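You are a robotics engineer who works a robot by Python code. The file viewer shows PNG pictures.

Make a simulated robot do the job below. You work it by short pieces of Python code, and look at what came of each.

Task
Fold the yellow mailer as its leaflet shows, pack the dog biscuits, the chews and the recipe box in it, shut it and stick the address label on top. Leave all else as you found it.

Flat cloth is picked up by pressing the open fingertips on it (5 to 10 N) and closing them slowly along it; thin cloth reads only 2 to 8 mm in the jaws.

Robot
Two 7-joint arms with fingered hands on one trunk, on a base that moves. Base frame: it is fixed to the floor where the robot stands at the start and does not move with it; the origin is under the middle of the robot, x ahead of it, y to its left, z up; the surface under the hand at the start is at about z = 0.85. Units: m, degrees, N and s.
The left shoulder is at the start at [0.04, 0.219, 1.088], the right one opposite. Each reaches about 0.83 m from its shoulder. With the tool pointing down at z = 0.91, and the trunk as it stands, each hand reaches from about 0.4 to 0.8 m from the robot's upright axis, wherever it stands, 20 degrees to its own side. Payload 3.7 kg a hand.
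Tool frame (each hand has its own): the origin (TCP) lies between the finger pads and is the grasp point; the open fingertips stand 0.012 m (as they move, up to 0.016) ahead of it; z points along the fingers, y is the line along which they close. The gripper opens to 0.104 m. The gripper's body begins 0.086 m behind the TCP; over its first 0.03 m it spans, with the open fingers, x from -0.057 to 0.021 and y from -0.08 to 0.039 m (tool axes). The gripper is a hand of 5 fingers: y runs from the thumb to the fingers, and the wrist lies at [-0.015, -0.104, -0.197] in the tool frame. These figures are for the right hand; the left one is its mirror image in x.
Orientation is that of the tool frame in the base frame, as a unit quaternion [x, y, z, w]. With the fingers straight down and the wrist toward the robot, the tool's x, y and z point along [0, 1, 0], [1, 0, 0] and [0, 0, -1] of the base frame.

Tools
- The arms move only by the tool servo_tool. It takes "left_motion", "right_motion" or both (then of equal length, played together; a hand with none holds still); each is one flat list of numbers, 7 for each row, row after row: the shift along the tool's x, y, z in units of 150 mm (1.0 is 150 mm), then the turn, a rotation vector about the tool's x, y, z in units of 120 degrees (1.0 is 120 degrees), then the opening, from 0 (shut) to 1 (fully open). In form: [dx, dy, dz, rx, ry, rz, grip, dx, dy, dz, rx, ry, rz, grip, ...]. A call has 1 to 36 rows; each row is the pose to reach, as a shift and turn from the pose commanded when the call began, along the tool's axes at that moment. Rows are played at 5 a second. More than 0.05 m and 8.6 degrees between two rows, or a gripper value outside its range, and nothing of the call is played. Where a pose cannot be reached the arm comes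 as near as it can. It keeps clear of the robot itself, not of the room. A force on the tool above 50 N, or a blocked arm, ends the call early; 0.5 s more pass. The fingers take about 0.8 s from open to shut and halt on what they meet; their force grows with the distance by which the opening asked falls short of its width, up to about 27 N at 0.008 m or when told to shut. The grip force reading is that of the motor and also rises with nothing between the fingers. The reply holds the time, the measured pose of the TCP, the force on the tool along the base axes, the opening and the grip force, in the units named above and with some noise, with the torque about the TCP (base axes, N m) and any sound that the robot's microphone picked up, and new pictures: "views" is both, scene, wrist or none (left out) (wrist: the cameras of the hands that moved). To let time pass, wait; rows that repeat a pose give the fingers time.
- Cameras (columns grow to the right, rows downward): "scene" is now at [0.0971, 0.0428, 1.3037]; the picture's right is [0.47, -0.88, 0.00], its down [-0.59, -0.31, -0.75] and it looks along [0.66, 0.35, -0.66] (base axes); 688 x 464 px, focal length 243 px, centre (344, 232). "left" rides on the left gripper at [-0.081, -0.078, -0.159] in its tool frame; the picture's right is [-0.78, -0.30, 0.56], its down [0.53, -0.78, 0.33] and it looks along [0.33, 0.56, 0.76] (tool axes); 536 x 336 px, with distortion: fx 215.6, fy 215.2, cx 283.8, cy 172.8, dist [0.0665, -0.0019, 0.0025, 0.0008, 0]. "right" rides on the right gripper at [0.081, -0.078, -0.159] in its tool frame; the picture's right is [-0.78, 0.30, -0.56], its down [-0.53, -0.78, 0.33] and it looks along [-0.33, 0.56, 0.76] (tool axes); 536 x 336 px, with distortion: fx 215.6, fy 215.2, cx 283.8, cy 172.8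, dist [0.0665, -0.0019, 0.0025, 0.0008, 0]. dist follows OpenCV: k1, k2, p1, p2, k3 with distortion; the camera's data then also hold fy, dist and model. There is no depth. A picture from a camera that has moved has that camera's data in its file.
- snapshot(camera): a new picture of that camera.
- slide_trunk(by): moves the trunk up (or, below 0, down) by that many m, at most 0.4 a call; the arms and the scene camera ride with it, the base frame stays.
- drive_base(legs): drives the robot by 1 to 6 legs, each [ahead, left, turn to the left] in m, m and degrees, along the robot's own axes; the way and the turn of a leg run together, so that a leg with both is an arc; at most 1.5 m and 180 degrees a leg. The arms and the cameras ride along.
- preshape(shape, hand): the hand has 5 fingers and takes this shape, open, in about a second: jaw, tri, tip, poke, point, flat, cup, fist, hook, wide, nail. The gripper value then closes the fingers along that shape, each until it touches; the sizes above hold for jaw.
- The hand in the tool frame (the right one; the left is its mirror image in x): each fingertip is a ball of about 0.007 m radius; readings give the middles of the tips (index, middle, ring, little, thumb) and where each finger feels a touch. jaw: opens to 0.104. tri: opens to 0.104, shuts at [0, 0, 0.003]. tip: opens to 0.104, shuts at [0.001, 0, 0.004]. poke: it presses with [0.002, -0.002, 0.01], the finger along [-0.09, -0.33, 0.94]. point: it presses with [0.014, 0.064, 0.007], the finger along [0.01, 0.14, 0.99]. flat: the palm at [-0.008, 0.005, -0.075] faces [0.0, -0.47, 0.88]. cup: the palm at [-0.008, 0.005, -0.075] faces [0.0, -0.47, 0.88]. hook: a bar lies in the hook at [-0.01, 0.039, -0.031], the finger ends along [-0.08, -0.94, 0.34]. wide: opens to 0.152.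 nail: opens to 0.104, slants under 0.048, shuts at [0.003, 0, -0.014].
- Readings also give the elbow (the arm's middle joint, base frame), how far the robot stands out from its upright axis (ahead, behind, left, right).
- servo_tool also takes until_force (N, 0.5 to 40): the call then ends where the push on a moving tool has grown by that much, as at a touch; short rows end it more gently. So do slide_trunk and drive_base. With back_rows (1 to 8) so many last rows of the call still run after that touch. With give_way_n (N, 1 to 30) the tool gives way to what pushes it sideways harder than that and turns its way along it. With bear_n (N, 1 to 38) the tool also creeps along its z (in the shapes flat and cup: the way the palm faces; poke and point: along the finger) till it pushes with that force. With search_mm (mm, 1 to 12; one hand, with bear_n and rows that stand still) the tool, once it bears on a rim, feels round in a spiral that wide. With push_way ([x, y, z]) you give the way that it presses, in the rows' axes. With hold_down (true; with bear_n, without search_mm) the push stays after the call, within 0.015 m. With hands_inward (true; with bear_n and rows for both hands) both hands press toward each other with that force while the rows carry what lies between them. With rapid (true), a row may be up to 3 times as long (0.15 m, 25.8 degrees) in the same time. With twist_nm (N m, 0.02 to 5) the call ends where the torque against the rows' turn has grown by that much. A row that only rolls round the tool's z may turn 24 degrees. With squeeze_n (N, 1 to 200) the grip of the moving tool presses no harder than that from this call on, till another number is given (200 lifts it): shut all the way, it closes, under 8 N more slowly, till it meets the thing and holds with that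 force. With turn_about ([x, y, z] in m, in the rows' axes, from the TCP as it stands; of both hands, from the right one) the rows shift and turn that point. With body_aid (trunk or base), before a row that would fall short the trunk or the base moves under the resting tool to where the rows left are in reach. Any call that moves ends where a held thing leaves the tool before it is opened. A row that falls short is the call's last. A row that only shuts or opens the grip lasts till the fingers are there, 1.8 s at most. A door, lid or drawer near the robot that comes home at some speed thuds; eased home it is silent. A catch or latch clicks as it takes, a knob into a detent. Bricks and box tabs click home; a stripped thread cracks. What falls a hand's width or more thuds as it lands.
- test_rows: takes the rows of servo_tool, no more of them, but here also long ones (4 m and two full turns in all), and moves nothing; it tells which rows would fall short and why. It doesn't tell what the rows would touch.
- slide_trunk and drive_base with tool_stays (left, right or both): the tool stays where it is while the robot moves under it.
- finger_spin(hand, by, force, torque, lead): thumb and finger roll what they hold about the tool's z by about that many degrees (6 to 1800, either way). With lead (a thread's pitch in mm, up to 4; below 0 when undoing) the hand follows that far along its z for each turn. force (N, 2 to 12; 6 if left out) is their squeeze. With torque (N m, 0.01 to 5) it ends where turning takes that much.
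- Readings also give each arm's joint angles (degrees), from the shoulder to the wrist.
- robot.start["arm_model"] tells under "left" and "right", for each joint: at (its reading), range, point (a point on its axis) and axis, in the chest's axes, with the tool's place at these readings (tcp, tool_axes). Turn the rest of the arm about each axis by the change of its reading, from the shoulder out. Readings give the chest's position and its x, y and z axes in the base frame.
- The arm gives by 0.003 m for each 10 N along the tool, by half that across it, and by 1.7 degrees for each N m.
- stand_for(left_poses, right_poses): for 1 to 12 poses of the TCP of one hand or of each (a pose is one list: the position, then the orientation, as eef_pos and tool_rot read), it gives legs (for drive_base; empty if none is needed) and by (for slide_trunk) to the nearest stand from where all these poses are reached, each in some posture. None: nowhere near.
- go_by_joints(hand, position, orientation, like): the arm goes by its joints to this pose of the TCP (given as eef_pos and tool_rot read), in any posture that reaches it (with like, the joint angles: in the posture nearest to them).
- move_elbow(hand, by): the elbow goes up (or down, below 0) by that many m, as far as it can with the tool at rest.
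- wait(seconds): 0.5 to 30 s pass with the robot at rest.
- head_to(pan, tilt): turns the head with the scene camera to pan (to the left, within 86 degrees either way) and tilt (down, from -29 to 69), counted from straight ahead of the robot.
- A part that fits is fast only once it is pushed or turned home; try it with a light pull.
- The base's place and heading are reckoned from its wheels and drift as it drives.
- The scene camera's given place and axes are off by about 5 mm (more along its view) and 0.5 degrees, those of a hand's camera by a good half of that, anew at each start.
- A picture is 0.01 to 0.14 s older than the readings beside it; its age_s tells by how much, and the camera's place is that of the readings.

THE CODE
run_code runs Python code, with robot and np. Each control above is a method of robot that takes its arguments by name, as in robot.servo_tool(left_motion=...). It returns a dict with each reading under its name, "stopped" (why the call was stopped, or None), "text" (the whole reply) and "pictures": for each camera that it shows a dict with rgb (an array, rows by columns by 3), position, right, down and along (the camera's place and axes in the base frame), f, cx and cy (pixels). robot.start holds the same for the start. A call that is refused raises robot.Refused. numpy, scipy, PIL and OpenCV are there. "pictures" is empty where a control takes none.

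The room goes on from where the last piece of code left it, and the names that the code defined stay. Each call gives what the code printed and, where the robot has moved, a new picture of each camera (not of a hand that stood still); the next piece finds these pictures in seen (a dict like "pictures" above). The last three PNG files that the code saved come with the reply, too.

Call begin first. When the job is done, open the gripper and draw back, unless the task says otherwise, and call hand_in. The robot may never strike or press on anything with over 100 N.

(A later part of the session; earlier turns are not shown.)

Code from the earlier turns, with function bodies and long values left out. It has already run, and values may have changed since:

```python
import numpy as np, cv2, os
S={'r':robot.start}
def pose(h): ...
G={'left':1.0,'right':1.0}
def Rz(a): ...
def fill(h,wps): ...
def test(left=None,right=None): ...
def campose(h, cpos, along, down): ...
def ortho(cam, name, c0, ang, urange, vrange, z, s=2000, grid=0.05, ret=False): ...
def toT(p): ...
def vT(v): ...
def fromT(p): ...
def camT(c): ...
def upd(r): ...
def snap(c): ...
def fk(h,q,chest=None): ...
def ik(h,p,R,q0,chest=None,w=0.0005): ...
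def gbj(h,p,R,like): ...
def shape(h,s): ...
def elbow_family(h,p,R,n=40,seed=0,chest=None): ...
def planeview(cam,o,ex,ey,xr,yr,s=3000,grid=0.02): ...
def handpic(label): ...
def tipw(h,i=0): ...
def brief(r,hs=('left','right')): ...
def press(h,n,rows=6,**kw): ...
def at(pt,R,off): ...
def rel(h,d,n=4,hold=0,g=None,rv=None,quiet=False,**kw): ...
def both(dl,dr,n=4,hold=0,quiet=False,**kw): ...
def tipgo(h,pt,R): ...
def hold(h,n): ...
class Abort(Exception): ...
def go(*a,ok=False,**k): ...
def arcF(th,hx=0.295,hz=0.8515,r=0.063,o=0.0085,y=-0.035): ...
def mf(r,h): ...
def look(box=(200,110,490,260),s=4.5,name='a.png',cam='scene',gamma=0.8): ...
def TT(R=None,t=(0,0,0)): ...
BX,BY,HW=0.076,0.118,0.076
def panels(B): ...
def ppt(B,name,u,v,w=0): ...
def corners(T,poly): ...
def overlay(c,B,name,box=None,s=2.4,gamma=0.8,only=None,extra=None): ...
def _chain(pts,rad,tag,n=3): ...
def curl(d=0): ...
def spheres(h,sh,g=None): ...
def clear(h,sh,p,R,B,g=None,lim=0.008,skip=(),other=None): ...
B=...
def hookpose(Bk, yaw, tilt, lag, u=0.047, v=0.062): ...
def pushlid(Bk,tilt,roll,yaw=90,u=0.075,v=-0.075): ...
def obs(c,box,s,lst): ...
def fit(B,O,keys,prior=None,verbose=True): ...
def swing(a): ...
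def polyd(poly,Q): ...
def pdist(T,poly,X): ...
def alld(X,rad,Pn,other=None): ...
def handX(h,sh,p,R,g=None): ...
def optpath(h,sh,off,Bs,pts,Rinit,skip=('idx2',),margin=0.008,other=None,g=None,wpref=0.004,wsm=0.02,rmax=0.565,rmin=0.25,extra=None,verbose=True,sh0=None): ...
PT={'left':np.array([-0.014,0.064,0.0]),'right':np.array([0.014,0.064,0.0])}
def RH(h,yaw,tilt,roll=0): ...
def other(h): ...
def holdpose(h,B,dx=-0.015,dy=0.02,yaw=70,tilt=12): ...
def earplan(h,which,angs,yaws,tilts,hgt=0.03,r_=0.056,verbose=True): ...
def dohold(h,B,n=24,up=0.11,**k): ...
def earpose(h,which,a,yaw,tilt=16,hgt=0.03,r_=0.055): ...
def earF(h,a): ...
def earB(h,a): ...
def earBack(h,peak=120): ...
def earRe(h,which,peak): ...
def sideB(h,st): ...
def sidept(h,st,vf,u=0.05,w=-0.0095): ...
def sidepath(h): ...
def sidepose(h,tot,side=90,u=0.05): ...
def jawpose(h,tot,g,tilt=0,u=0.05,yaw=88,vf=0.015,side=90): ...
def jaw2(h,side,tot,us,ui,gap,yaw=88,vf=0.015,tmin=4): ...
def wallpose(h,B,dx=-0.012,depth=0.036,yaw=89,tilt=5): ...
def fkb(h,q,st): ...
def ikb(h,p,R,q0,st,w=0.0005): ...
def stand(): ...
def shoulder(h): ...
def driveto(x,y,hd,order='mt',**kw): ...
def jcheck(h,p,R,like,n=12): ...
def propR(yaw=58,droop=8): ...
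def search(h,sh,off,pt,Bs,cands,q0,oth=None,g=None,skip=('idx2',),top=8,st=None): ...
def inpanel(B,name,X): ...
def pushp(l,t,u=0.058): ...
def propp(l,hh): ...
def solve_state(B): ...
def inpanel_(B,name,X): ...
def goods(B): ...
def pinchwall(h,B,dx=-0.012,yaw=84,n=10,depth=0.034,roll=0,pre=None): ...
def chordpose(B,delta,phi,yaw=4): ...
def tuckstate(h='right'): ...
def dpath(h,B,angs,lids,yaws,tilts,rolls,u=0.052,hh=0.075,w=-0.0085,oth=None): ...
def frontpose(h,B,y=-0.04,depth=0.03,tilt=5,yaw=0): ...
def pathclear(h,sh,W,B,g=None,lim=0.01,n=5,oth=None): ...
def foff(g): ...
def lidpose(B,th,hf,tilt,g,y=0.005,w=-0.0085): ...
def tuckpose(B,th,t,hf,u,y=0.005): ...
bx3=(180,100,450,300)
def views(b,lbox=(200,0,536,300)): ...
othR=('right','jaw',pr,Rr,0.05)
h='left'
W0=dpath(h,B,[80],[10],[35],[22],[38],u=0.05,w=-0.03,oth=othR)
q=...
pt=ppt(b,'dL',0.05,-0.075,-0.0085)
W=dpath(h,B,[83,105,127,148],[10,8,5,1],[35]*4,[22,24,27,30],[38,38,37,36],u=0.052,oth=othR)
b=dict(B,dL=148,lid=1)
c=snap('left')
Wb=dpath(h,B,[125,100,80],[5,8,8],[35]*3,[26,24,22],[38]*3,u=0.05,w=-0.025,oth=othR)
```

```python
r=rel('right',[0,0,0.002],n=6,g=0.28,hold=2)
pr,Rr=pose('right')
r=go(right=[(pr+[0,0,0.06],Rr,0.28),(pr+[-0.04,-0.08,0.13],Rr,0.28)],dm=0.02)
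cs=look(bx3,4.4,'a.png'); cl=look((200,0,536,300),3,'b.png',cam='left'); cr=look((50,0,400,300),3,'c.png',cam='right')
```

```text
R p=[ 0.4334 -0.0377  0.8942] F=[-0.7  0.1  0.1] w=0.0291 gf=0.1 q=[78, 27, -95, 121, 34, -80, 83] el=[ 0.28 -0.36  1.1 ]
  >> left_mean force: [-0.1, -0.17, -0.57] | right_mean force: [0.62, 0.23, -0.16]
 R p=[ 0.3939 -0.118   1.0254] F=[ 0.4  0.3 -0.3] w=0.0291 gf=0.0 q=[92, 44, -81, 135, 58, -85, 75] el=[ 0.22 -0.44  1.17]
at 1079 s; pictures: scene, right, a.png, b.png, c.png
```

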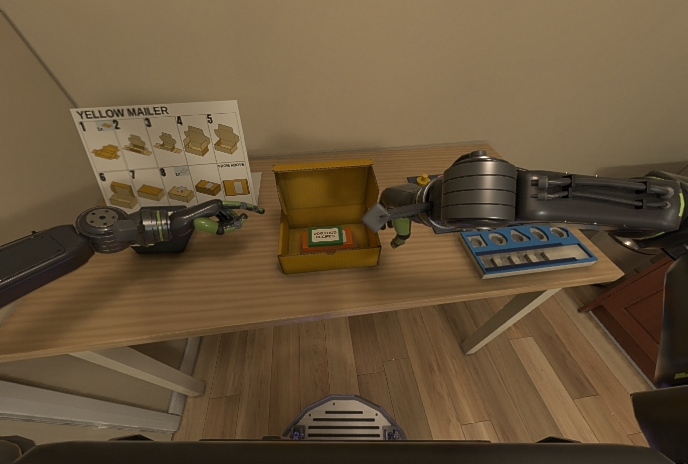

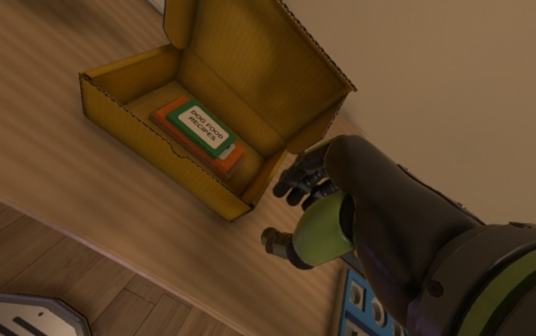

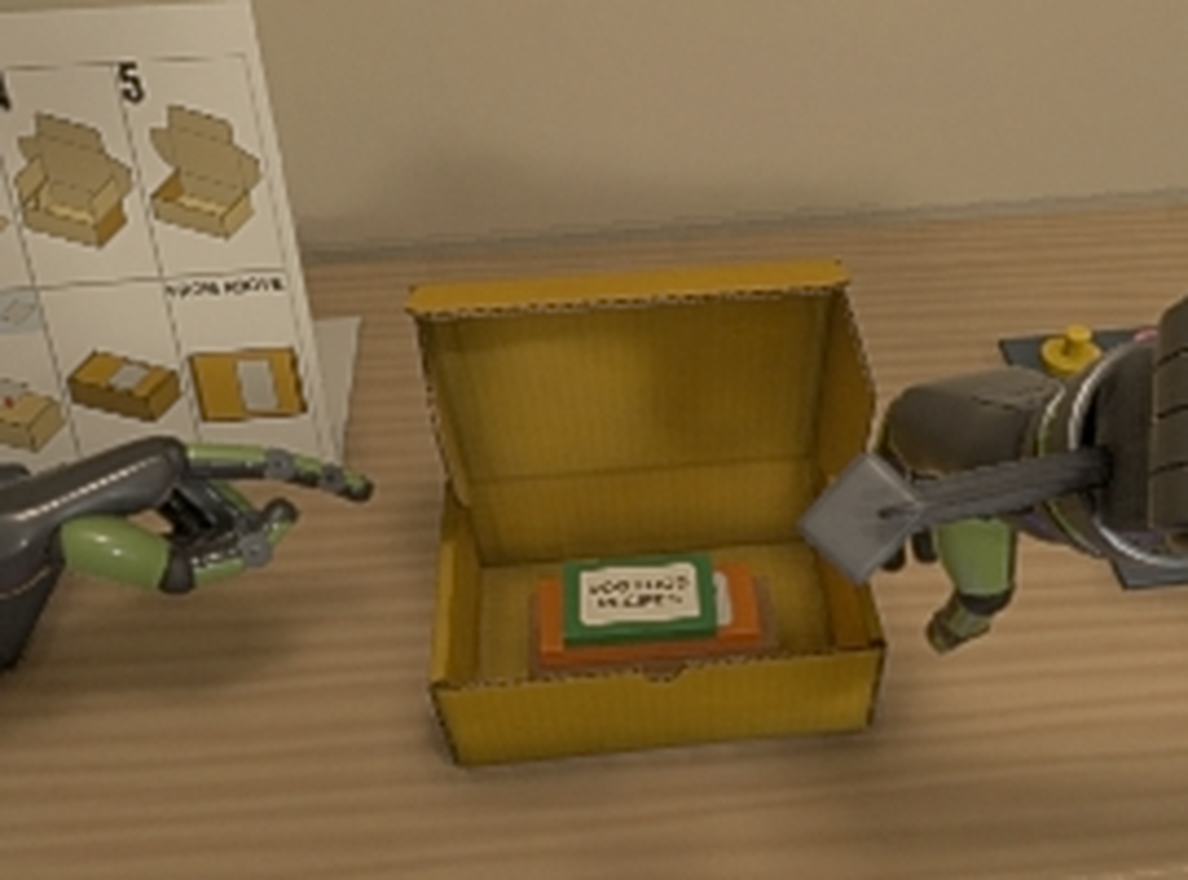

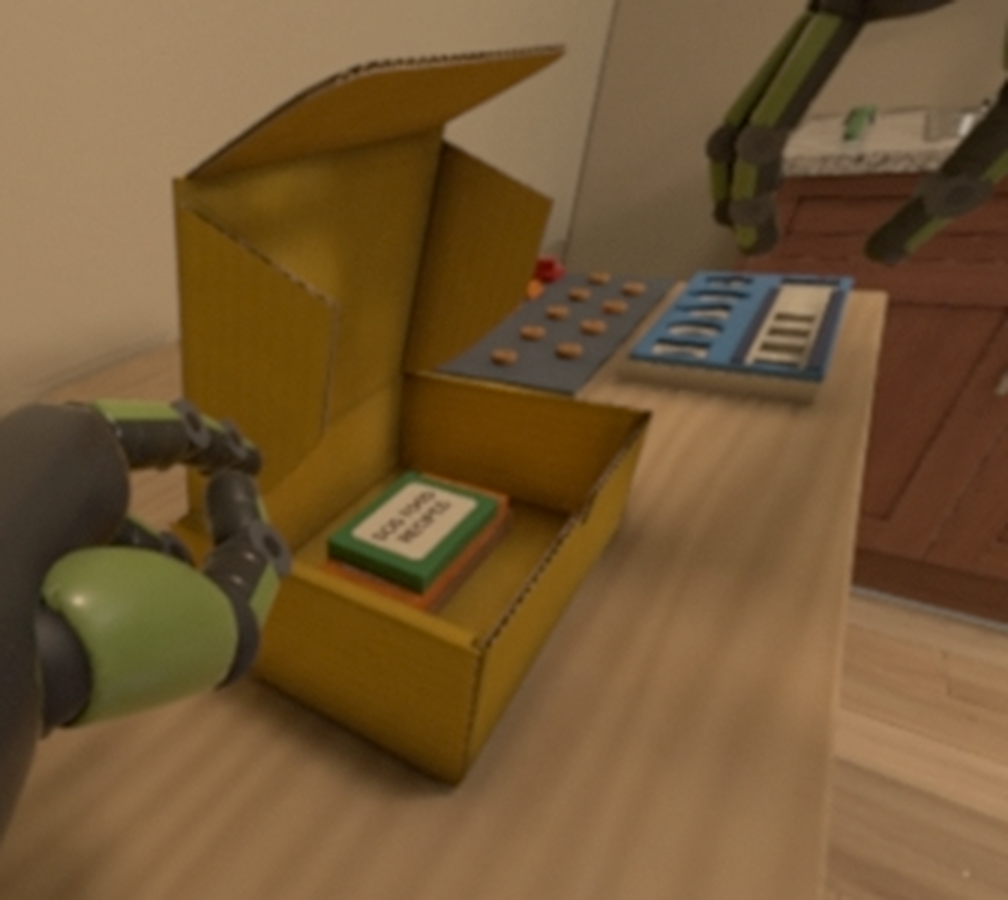

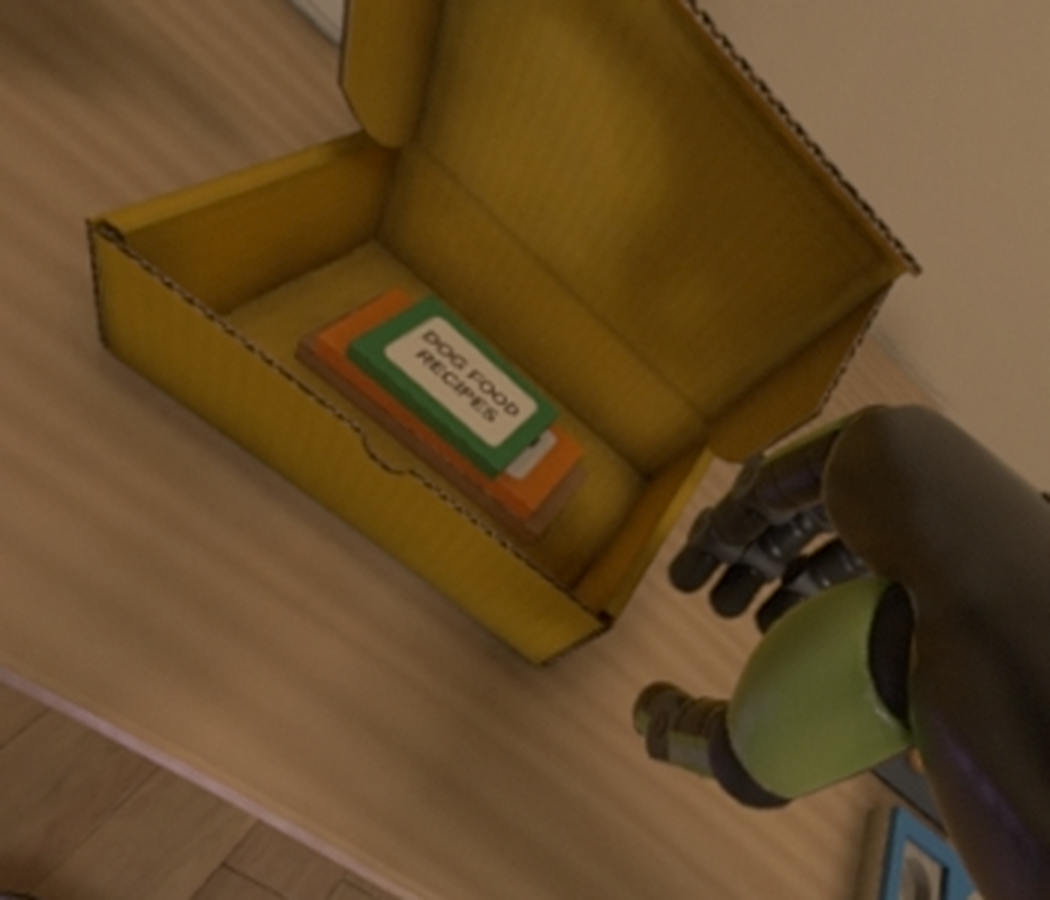

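```python
O=obs(cs,bx3,4.4,[('front',HW-.011,0,(664,680)),('sR',HW,-BX,(884,643)),('sL',HW,BX,(430,687)),('dL',.068,-.113,(430,400)),('dL',.068,-.07,(448,470)),('lid',.148,.107,(413,289)),('lid',.148,-.107,(838,262)),('sR',0,-BX,(870,725)),('sL',0,BX,(458,765))])
O+=obs(cl,(200,0,536,300),3,[('lid',.148,.107,(176,180)),('sR',HW,-BX,(652,412)),('sL',HW,BX,(474,652)),('sL',0,BX,(457,782)),('dL',.068,-.113,(333,303)),('dL',.068,-.07,(327,425)),('dR',.068,.113,(553,201))])
O+=obs(cr,(50,0,400,300),3,[('sL',HW,BX,(90,220)),('sR',HW,-BX,(612,620)),('dL',.068,-.07,(341,80)),('dR',.068,.113,(820,415))])
B.update(fit(dict(B,yaw=-2,dL=92),O,['x','y','yaw','lid','dR','dL'])); goods(B)
overlay(cs,B,'o2.png',(260,150,400,285),8)
```

```text
{'x': 0.5158, 'y': -0.0069, 'yaw': -1.4, 'lid': 6.5, 'dR': 81.5, 'dL': 97.6}
 res mm [ 3.3  4.8  3.  15.1 10.9  2.6  2.7  4.6  4.3  5.1  3.3  2.   2.4  4.6  5.7  5.5  2.3  3.5  8.2  2.5]
at 1079 s; pictures: o2.png
```

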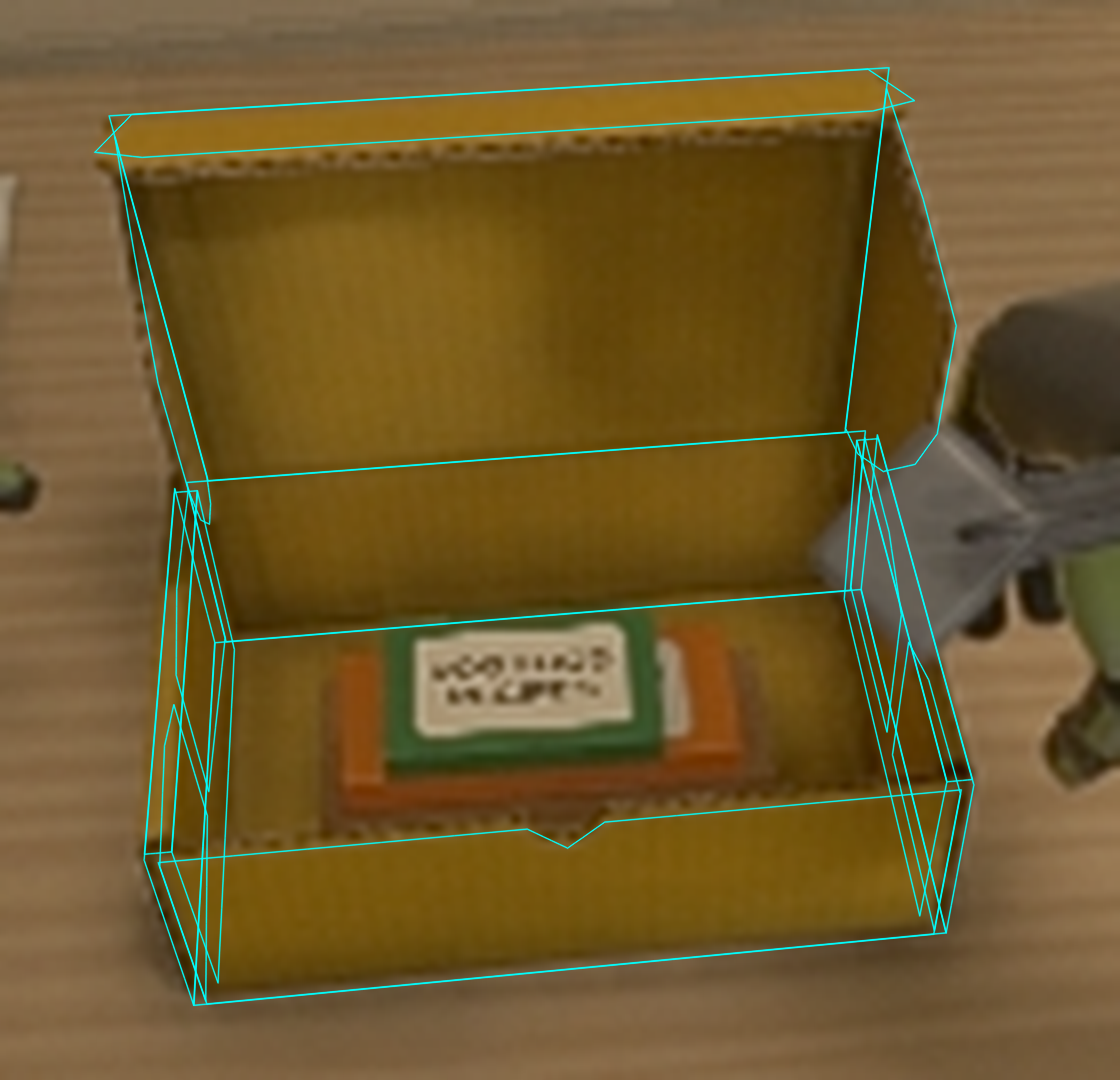

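```python
pl,Rl=pose('left'); othL=('left','point',pl,Rl)
W=[(np.array([0.45,-0.24,1.02]),RH('right',32,15,30),0.28)]
print(ikb('right',W[0][0],W[0][1],S['r']['right_joint angles'],stand()))
assert pathclear('right','jaw',W,B,oth=othL,lim=0.012)
go(right=W,dm=0.025,da=6,quiet=True)
shape('right','point'); G['right']=0
pr,Rr=pose('right'); othR=('right','point',pr,Rr)
W=[(np.array([0.44,0.19,1.03]),RH('left',30,12,18),0)]
print(ikb('left',W[0][0],W[0][1],S['r']['left_joint angles'],stand()))
assert pathclear('left','point',W,B,oth=othR,lim=0.012)
r=go(left=W,dm=0.025,da=6)
shape('left','jaw')
p,R=frontpose('left',B,y=0.03)
W=[(p+[-0.01,0.03,0.12],R,0.3),(p+[0,0,0.06],R,0.3)]
q=S['r']['left_joint angles']
for w in W+[(p,R)]: q,*o=ikb('left',w[0],w[1],q,stand()); print(q,o)
pathclear('left','jaw',W+[(p,R,0.3)],B,oth=othR,lim=0.008)
```

```text
([52, 61, -41, 99, 113, -61, -11], 0.0, 0.0, array([ 0.12, -0.49,  1.07]), 0.429)
right point 0.0003 [[0.0141, 0.0669, -0.0018], [-0.0098, -0.0069, -0.056], [-0.0252, -0.0102, -0.0601], [-0.0385, -0.0107, -0.0607], [0.0179, 0.0332, -0.026]]
([65, 86, -59, 130, 89, -44, 27], 0.0, 0.0, array([0.16, 0.54, 1.16]), 0.296)
 L p=[0.4386 0.1918 1.0306] F=[ 0.1 -0.   0.7] w=0.0 gf=0.1 q=[74, 87, -68, 130, 89, -43, 28] el=[0.16 0.54 1.16]
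left jaw 0.0968 [[-0.0054, 0.0581, 0.0034], [0.0102, 0.0557, 0.0035], [0.0285, 0.0504, 0.0025], [0.0436, 0.047, -0.0136], [-0.0015, -0.0546, 0.0033]]
[91, 35, -81, 132, 55, -104, 96] [0.0, 0.0, array([0.37, 0.36, 1.17]), 0.288]
[85, 29, -88, 127, 44, -101, 99] [0.0, 0.0, array([0.38, 0.33, 1.14]), 0.311]
[78, 29, -95, 125, 35, -96, 101] [0.0, 0.0, array([0.37, 0.33, 1.1 ]), 0.32]
at 1086 s; pictures: scene, right, left
```

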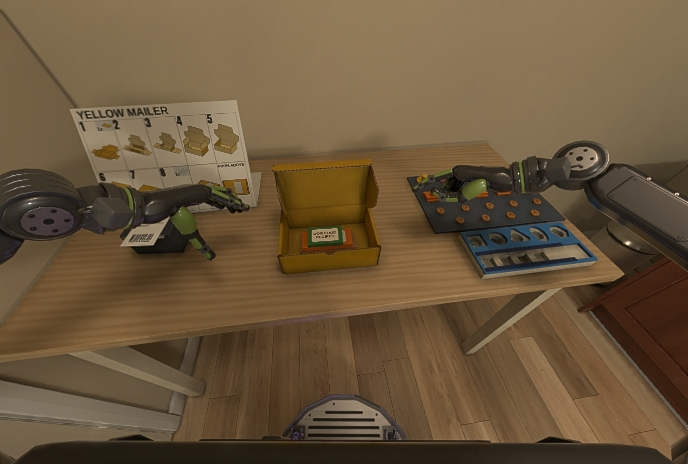

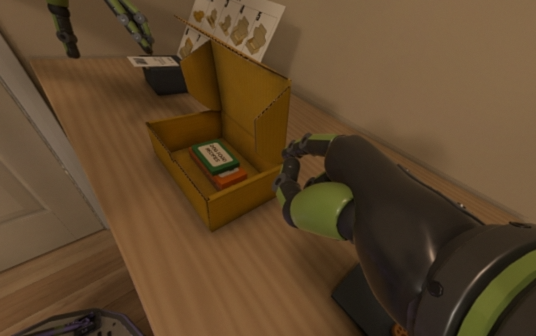

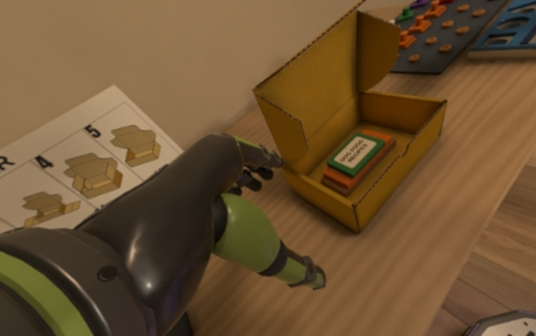

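```python
r=go(left=W,dm=0.025,da=6,quiet=True)
r=go(left=[(p,R,0.3)],dm=0.015,until_force=4); assert not r['stopped']
r=rel('left',[0,0,0],n=3,g=0.0,hold=1,squeeze_n=16)
r=hold('left',10)
pl,Rl=pose('left'); othL=('left','jaw',pl,Rl,0.05)
cs=snap('scene'); overlay(cs,B,'o2.png',bx3,4.4)
cr=snap('right'); overlay(cr,B,'o.png',(100,0,400,260),3.5)
h='right'
W0=dpath(h,B,[80],[7],[32],[20],[38],u=0.05,w=-0.03,oth=othL)
W=dpath(h,B,[81,105,127,147],[7,6,4,1],[32]*4,[20,24,27,30],[38,38,37,36],u=0.052,oth=othL)
q=S['r']['right_joint angles']
for w in W0+W: q,*o=ikb(h,w[0],w[1],q,stand()); print(q,o)
```

```text
L p=[0.4396 0.0254 0.8996] F=[-0.2  0.4 -0.4] w=0.0313 gf=0.1 q=[78, 29, -95, 125, 34, -96, 101] el=[0.37 0.33 1.1 ]
 L p=[0.4397 0.0255 0.8998] F=[ 0.4  0.7 -0.6] w=0.007 gf=16.0 q=[78, 29, -95, 125, 34, -96, 101] el=[0.37 0.33 1.11]
  >> left_mean force: [-0.19, 0.15, -0.09] | left_touch: [[-0.0057, 0.0026, 0.0018], [0.0111, 0.0034, 0.0021], [0.0262, 0.0028, 0.0], [0.0433, 0.0028, -0.0124], [0.0001, -0.0002, 0.0013]] | right_mean force: [0.06, -0.06, 0.11]
 L p=[0.4404 0.0246 0.8988] F=[-2.   0.8  9.8] w=0.0069 gf=16.0 q=[78, 29, -95, 125, 34, -96, 101] el=[0.37 0.33 1.1 ]
  >> left_mean force: [-1.2, 1.12, 8.94] | left_still pressing with: 10 | left_touch: [[-0.005, 0.0029, 0.0012], [0.0107, 0.0034, 0.002], [0.029, 0.0023, 0.0003], [0.0447, 0.0036, -0.012], [0.0005, 0.0003, 0.0011]] | right_mean force: [-0.15, -0.09, 0.02]
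80 [ 0.495 -0.192  0.968] {}
81 [ 0.49  -0.171  0.968] {'idx2-dR': 0}
105 [ 0.491 -0.148  0.965] {'idx2-dR': 0}
127 [ 0.502 -0.128  0.964] {'idx1-dR': 5, 'idx2-dR': 0}
147 [ 0.519 -0.113  0.964] {'idx1-dR': 3, 'idx2-dR': 0}
[62, 54, -66, 86, 133, -48, -29] [0.0, 0.0, array([ 0.16, -0.47,  1.08]), 0.474]
[62, 54, -67, 90, 131, -44, -27] [0.0, 0.0, array([ 0.16, -0.47,  1.08]), 0.461]
[59, 52, -66, 92, 131, -39, -29] [0.0, 0.0, array([ 0.16, -0.46,  1.07]), 0.453]
[58, 50, -66, 92, 130, -36, -31] [0.0, 0.0, array([ 0.17, -0.45,  1.06]), 0.453]
[58, 46, -65, 90, 130, -34, -34] [0.0, 0.0, array([ 0.18, -0.44,  1.05]), 0.462]
at 1095 s; pictures: scene, left, o2.png, o.png
```

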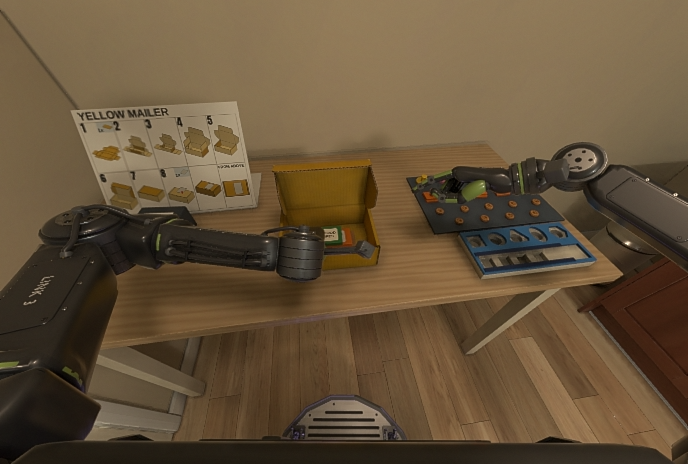

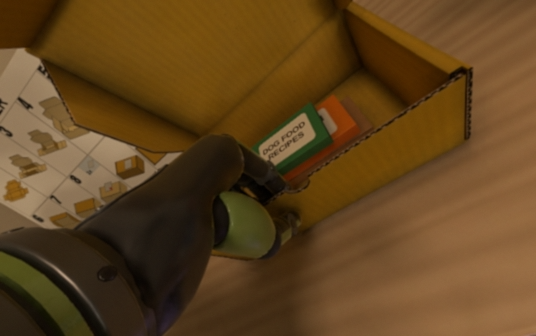

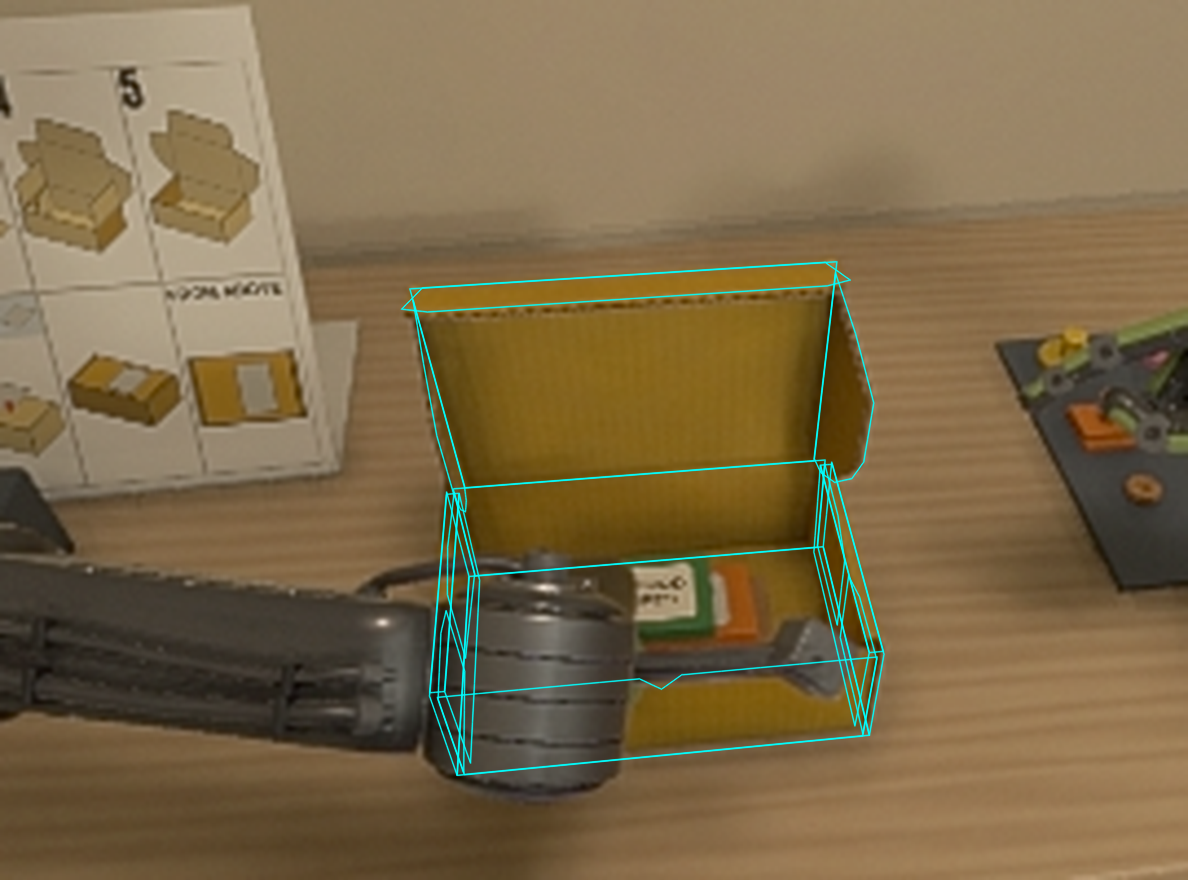

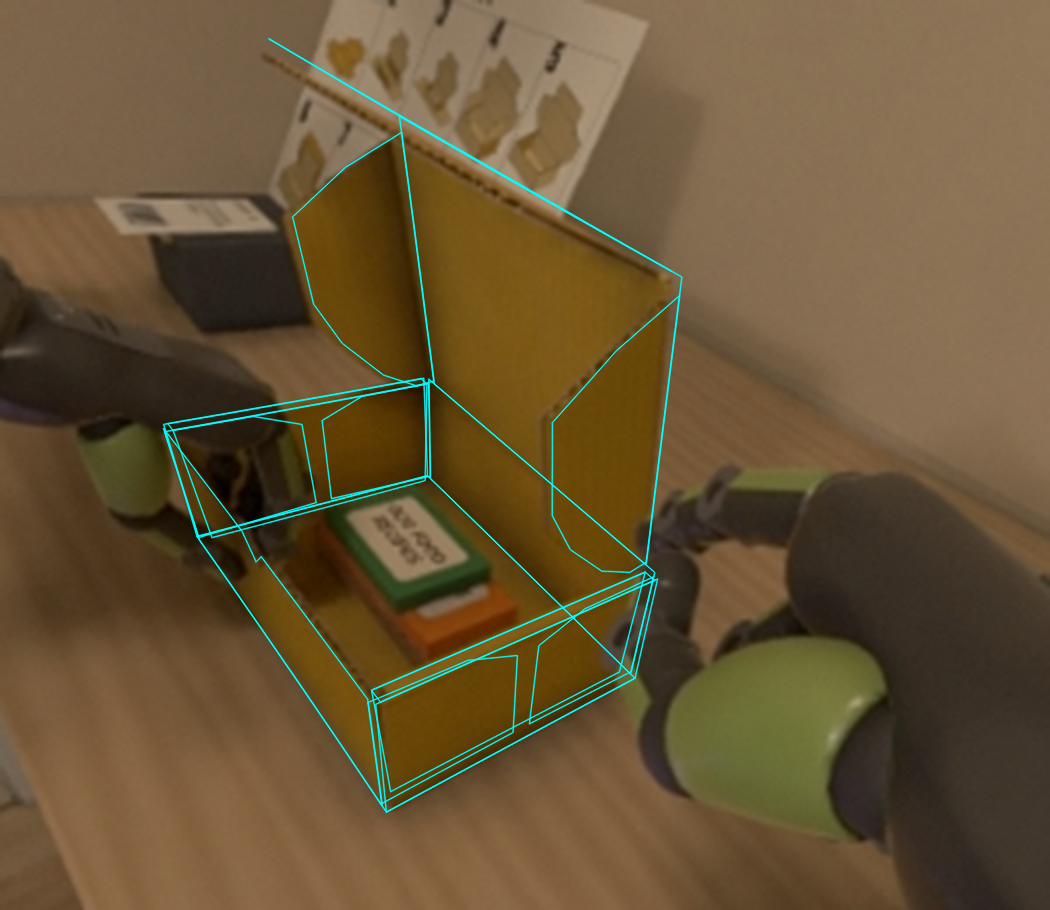

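```python
r=go(right=W0,dm=0.02,da=6,quiet=True)
r=go(right=W,dm=0.006,da=4,hold=5)
b=dict(B,dR=147,lid=1)
c=snap('right'); overlay(c,b,'o0.png',(100,0,400,260),3.5,extra=np.array([tipw('right')]))
Wb=dpath(h,B,[125,100,80],[5,7,7],[32]*3,[26,24,22],[38]*3,u=0.05,w=-0.025,oth=othL)
r=go(right=Wb,dm=0.012,hold=5)
b=dict(B,dR=95)
cs=snap('scene'); overlay(cs,b,'o2.png',(260,150,400,285),8)
cr=snap('right'); overlay(cr,b,'o.png',(100,0,400,260),3.5)
```

```text
R p=[ 0.5188 -0.1128  0.9641] F=[-0.6 -2.4  0.4] w=0.0962 gf=0.0 q=[58, 46, -65, 89, 130, -34, -34] el=[ 0.18 -0.44  1.05]
  >> left_mean force: [1.06, 1.68, 9.18] | left_still pressing with: 10 | left_touch: [[-0.0066, 0.0044, 0.0026], [0.0093, 0.0031, 0.002], [0.0273, 0.002, 0.0003], [0.0424, 0.0027, -0.0117], [0.0001, -0.0008, 0.0005]] | right_mean force: [-1.01, -2.28, 0.02] | right_touch: [[0.0106, 0.0689, 0.0045], -, -, -, -]
125 [ 0.491 -0.144  0.964] {}
100 [ 0.488 -0.169  0.964] {}
80 [ 0.496 -0.187  0.966] {}
 R p=[ 0.4961 -0.1855  0.9647] F=[ 0.4  0.5 -0.4] w=0.0 gf=0.1 q=[61, 54, -65, 87, 133, -46, -31] el=[ 0.16 -0.47  1.07]
  >> left_mean force: [0.72, 0.6, 10.42] | left_still pressing with: 10 | left_touch: [[-0.006, 0.0041, 0.0023], [0.0105, 0.0031, 0.0024], [0.0266, 0.0016, -0.0001], [0.0428, 0.0019, -0.0127], [0.0, 0.0004, 0.0012]] | right_mean force: [-0.1, -0.31, -0.3]
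at 1105 s; pictures: scene, right, o0.png, o2.png, o.png
```

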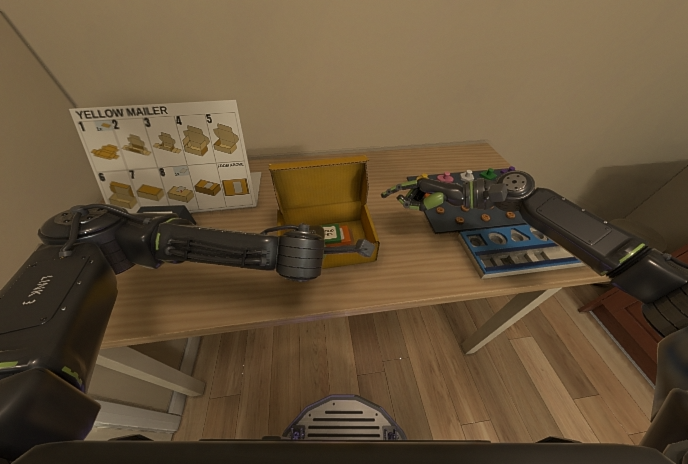

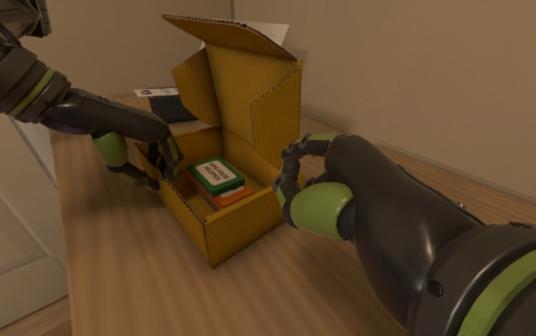

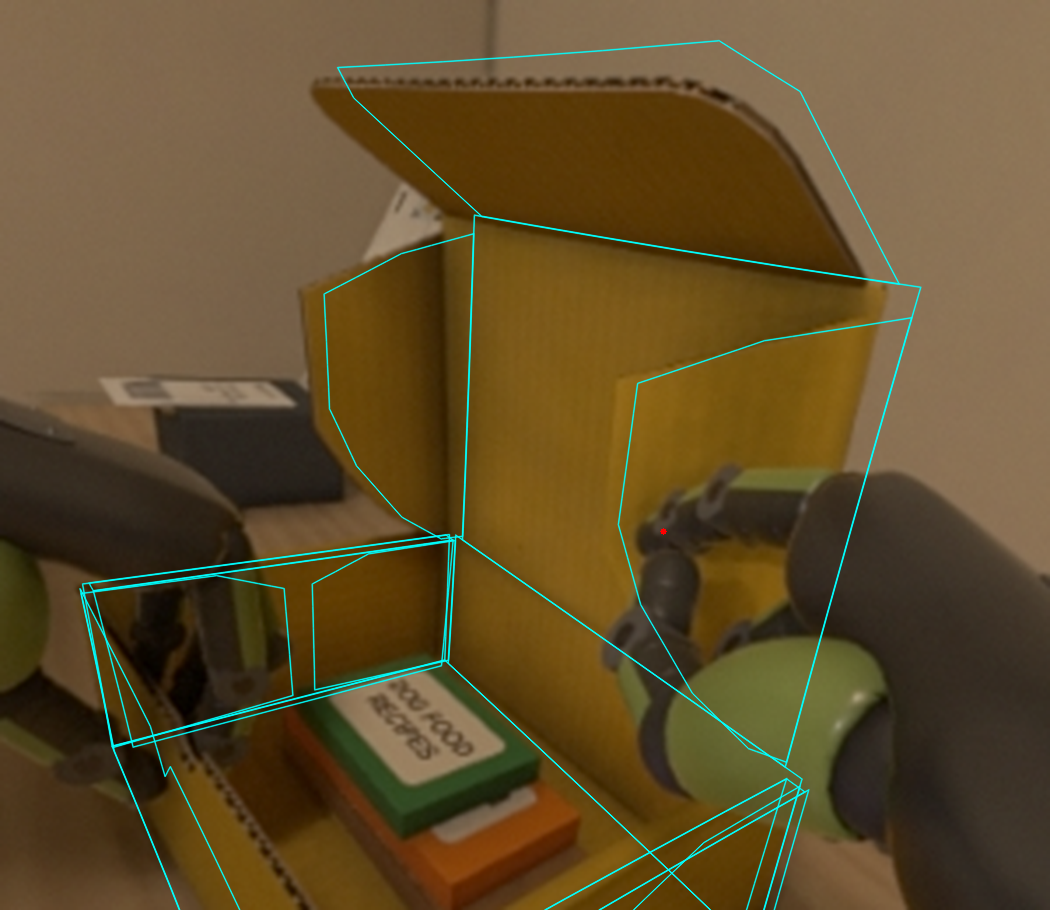

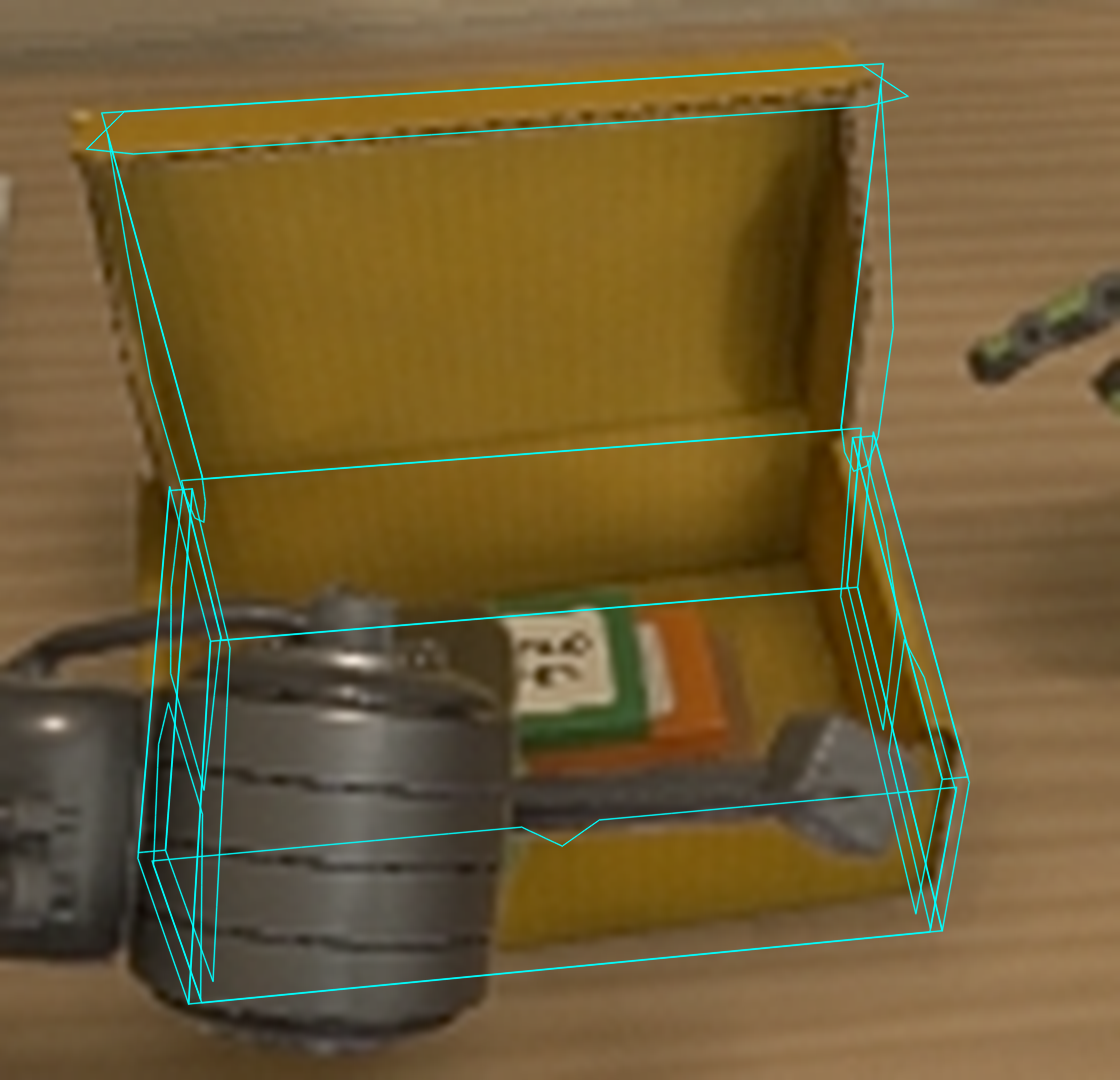

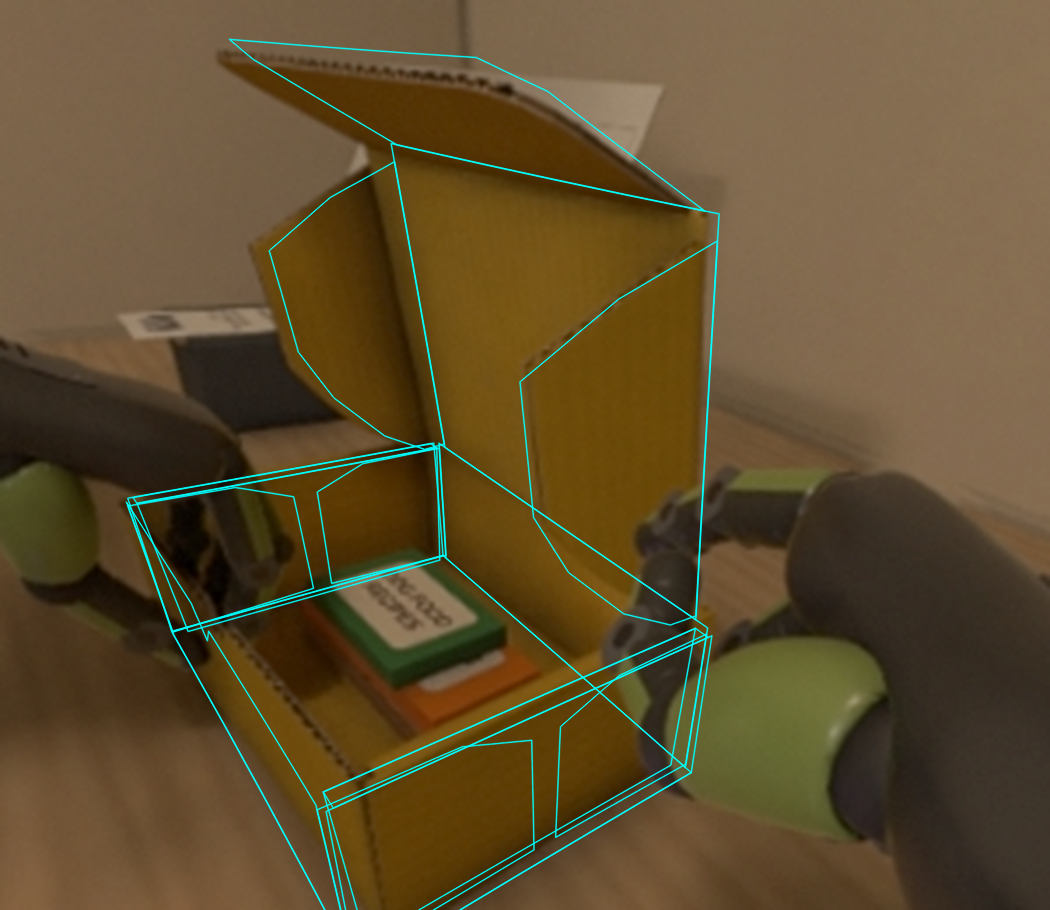

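```python
pr,Rr=pose('right')
W=[(np.array([0.44,-0.23,1.04]),RH('right',28,12,20),0)]
assert pathclear('right','point',W,dict(B,dR=95),oth=othL,lim=0.012)
go(right=W,dm=0.025,da=6,quiet=True)
shape('right','jaw')
r=rel('left',[0,0,0.002],n=2,quiet=True)
pl,Rl=pose('left'); C=np.array([0.518,-0.002,0]); dR_=Rz(9)
r=go(left=[(C+dR_.apply(pl-C)+[0,0.008,0],dR_*Rl,0)],dm=0.004,da=1.5,hold=1)
r=rel('left',[0,0,0],n=4,g=0.28,hold=1,quiet=True)
pl,Rl=pose('left')
r=go(left=[(pl+[0,0,0.06],Rl,0.28),(pl+[-0.01,0.06,0.11],RH('left',5,5),0.28),(np.array([0.45,0.22,1.04]),RH('left',35,12,18),0.28)],dm=0.025,da=6)
cs=look(bx3,4.4,'a.png'); cl=look((200,0,536,300),3,'b.png',cam='left'); cr=look((50,0,400,300),3,'c.png',cam='right')
```

```text
right jaw 0.0927 [[0.0057, 0.0583, 0.003], [-0.0107, 0.0496, 0.0056], [-0.0266, 0.0549, 0.0012], [-0.0423, 0.0472, -0.015], [0.001, -0.0548, 0.0034]]
 L p=[0.4379 0.0206 0.8964] F=[2.5 2.  8.1] w=0.0065 gf=15.7 q=[77, 25, -93, 122, 36, -105, 108] el=[0.38 0.31 1.09]
  >> left_touch: [[-0.0069, 0.0022, 0.0015], [0.0104, 0.0024, 0.0025], [0.0276, 0.0029, -0.0002], [0.0426, 0.0046, -0.0116], [-0.0008, -0.0007, 0.0021]]
 L p=[0.448  0.2223 1.0359] F=[ 0.1 -0.1  0.4] w=0.0301 gf=0.1 q=[90, 88, -82, 122, 106, -45, 8] el=[0.15 0.55 1.16]
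  off left [-0.002   0.0023 -0.0041] 0.5
at 1116 s; pictures: scene, right, left, a.png, b.png, c.png
```

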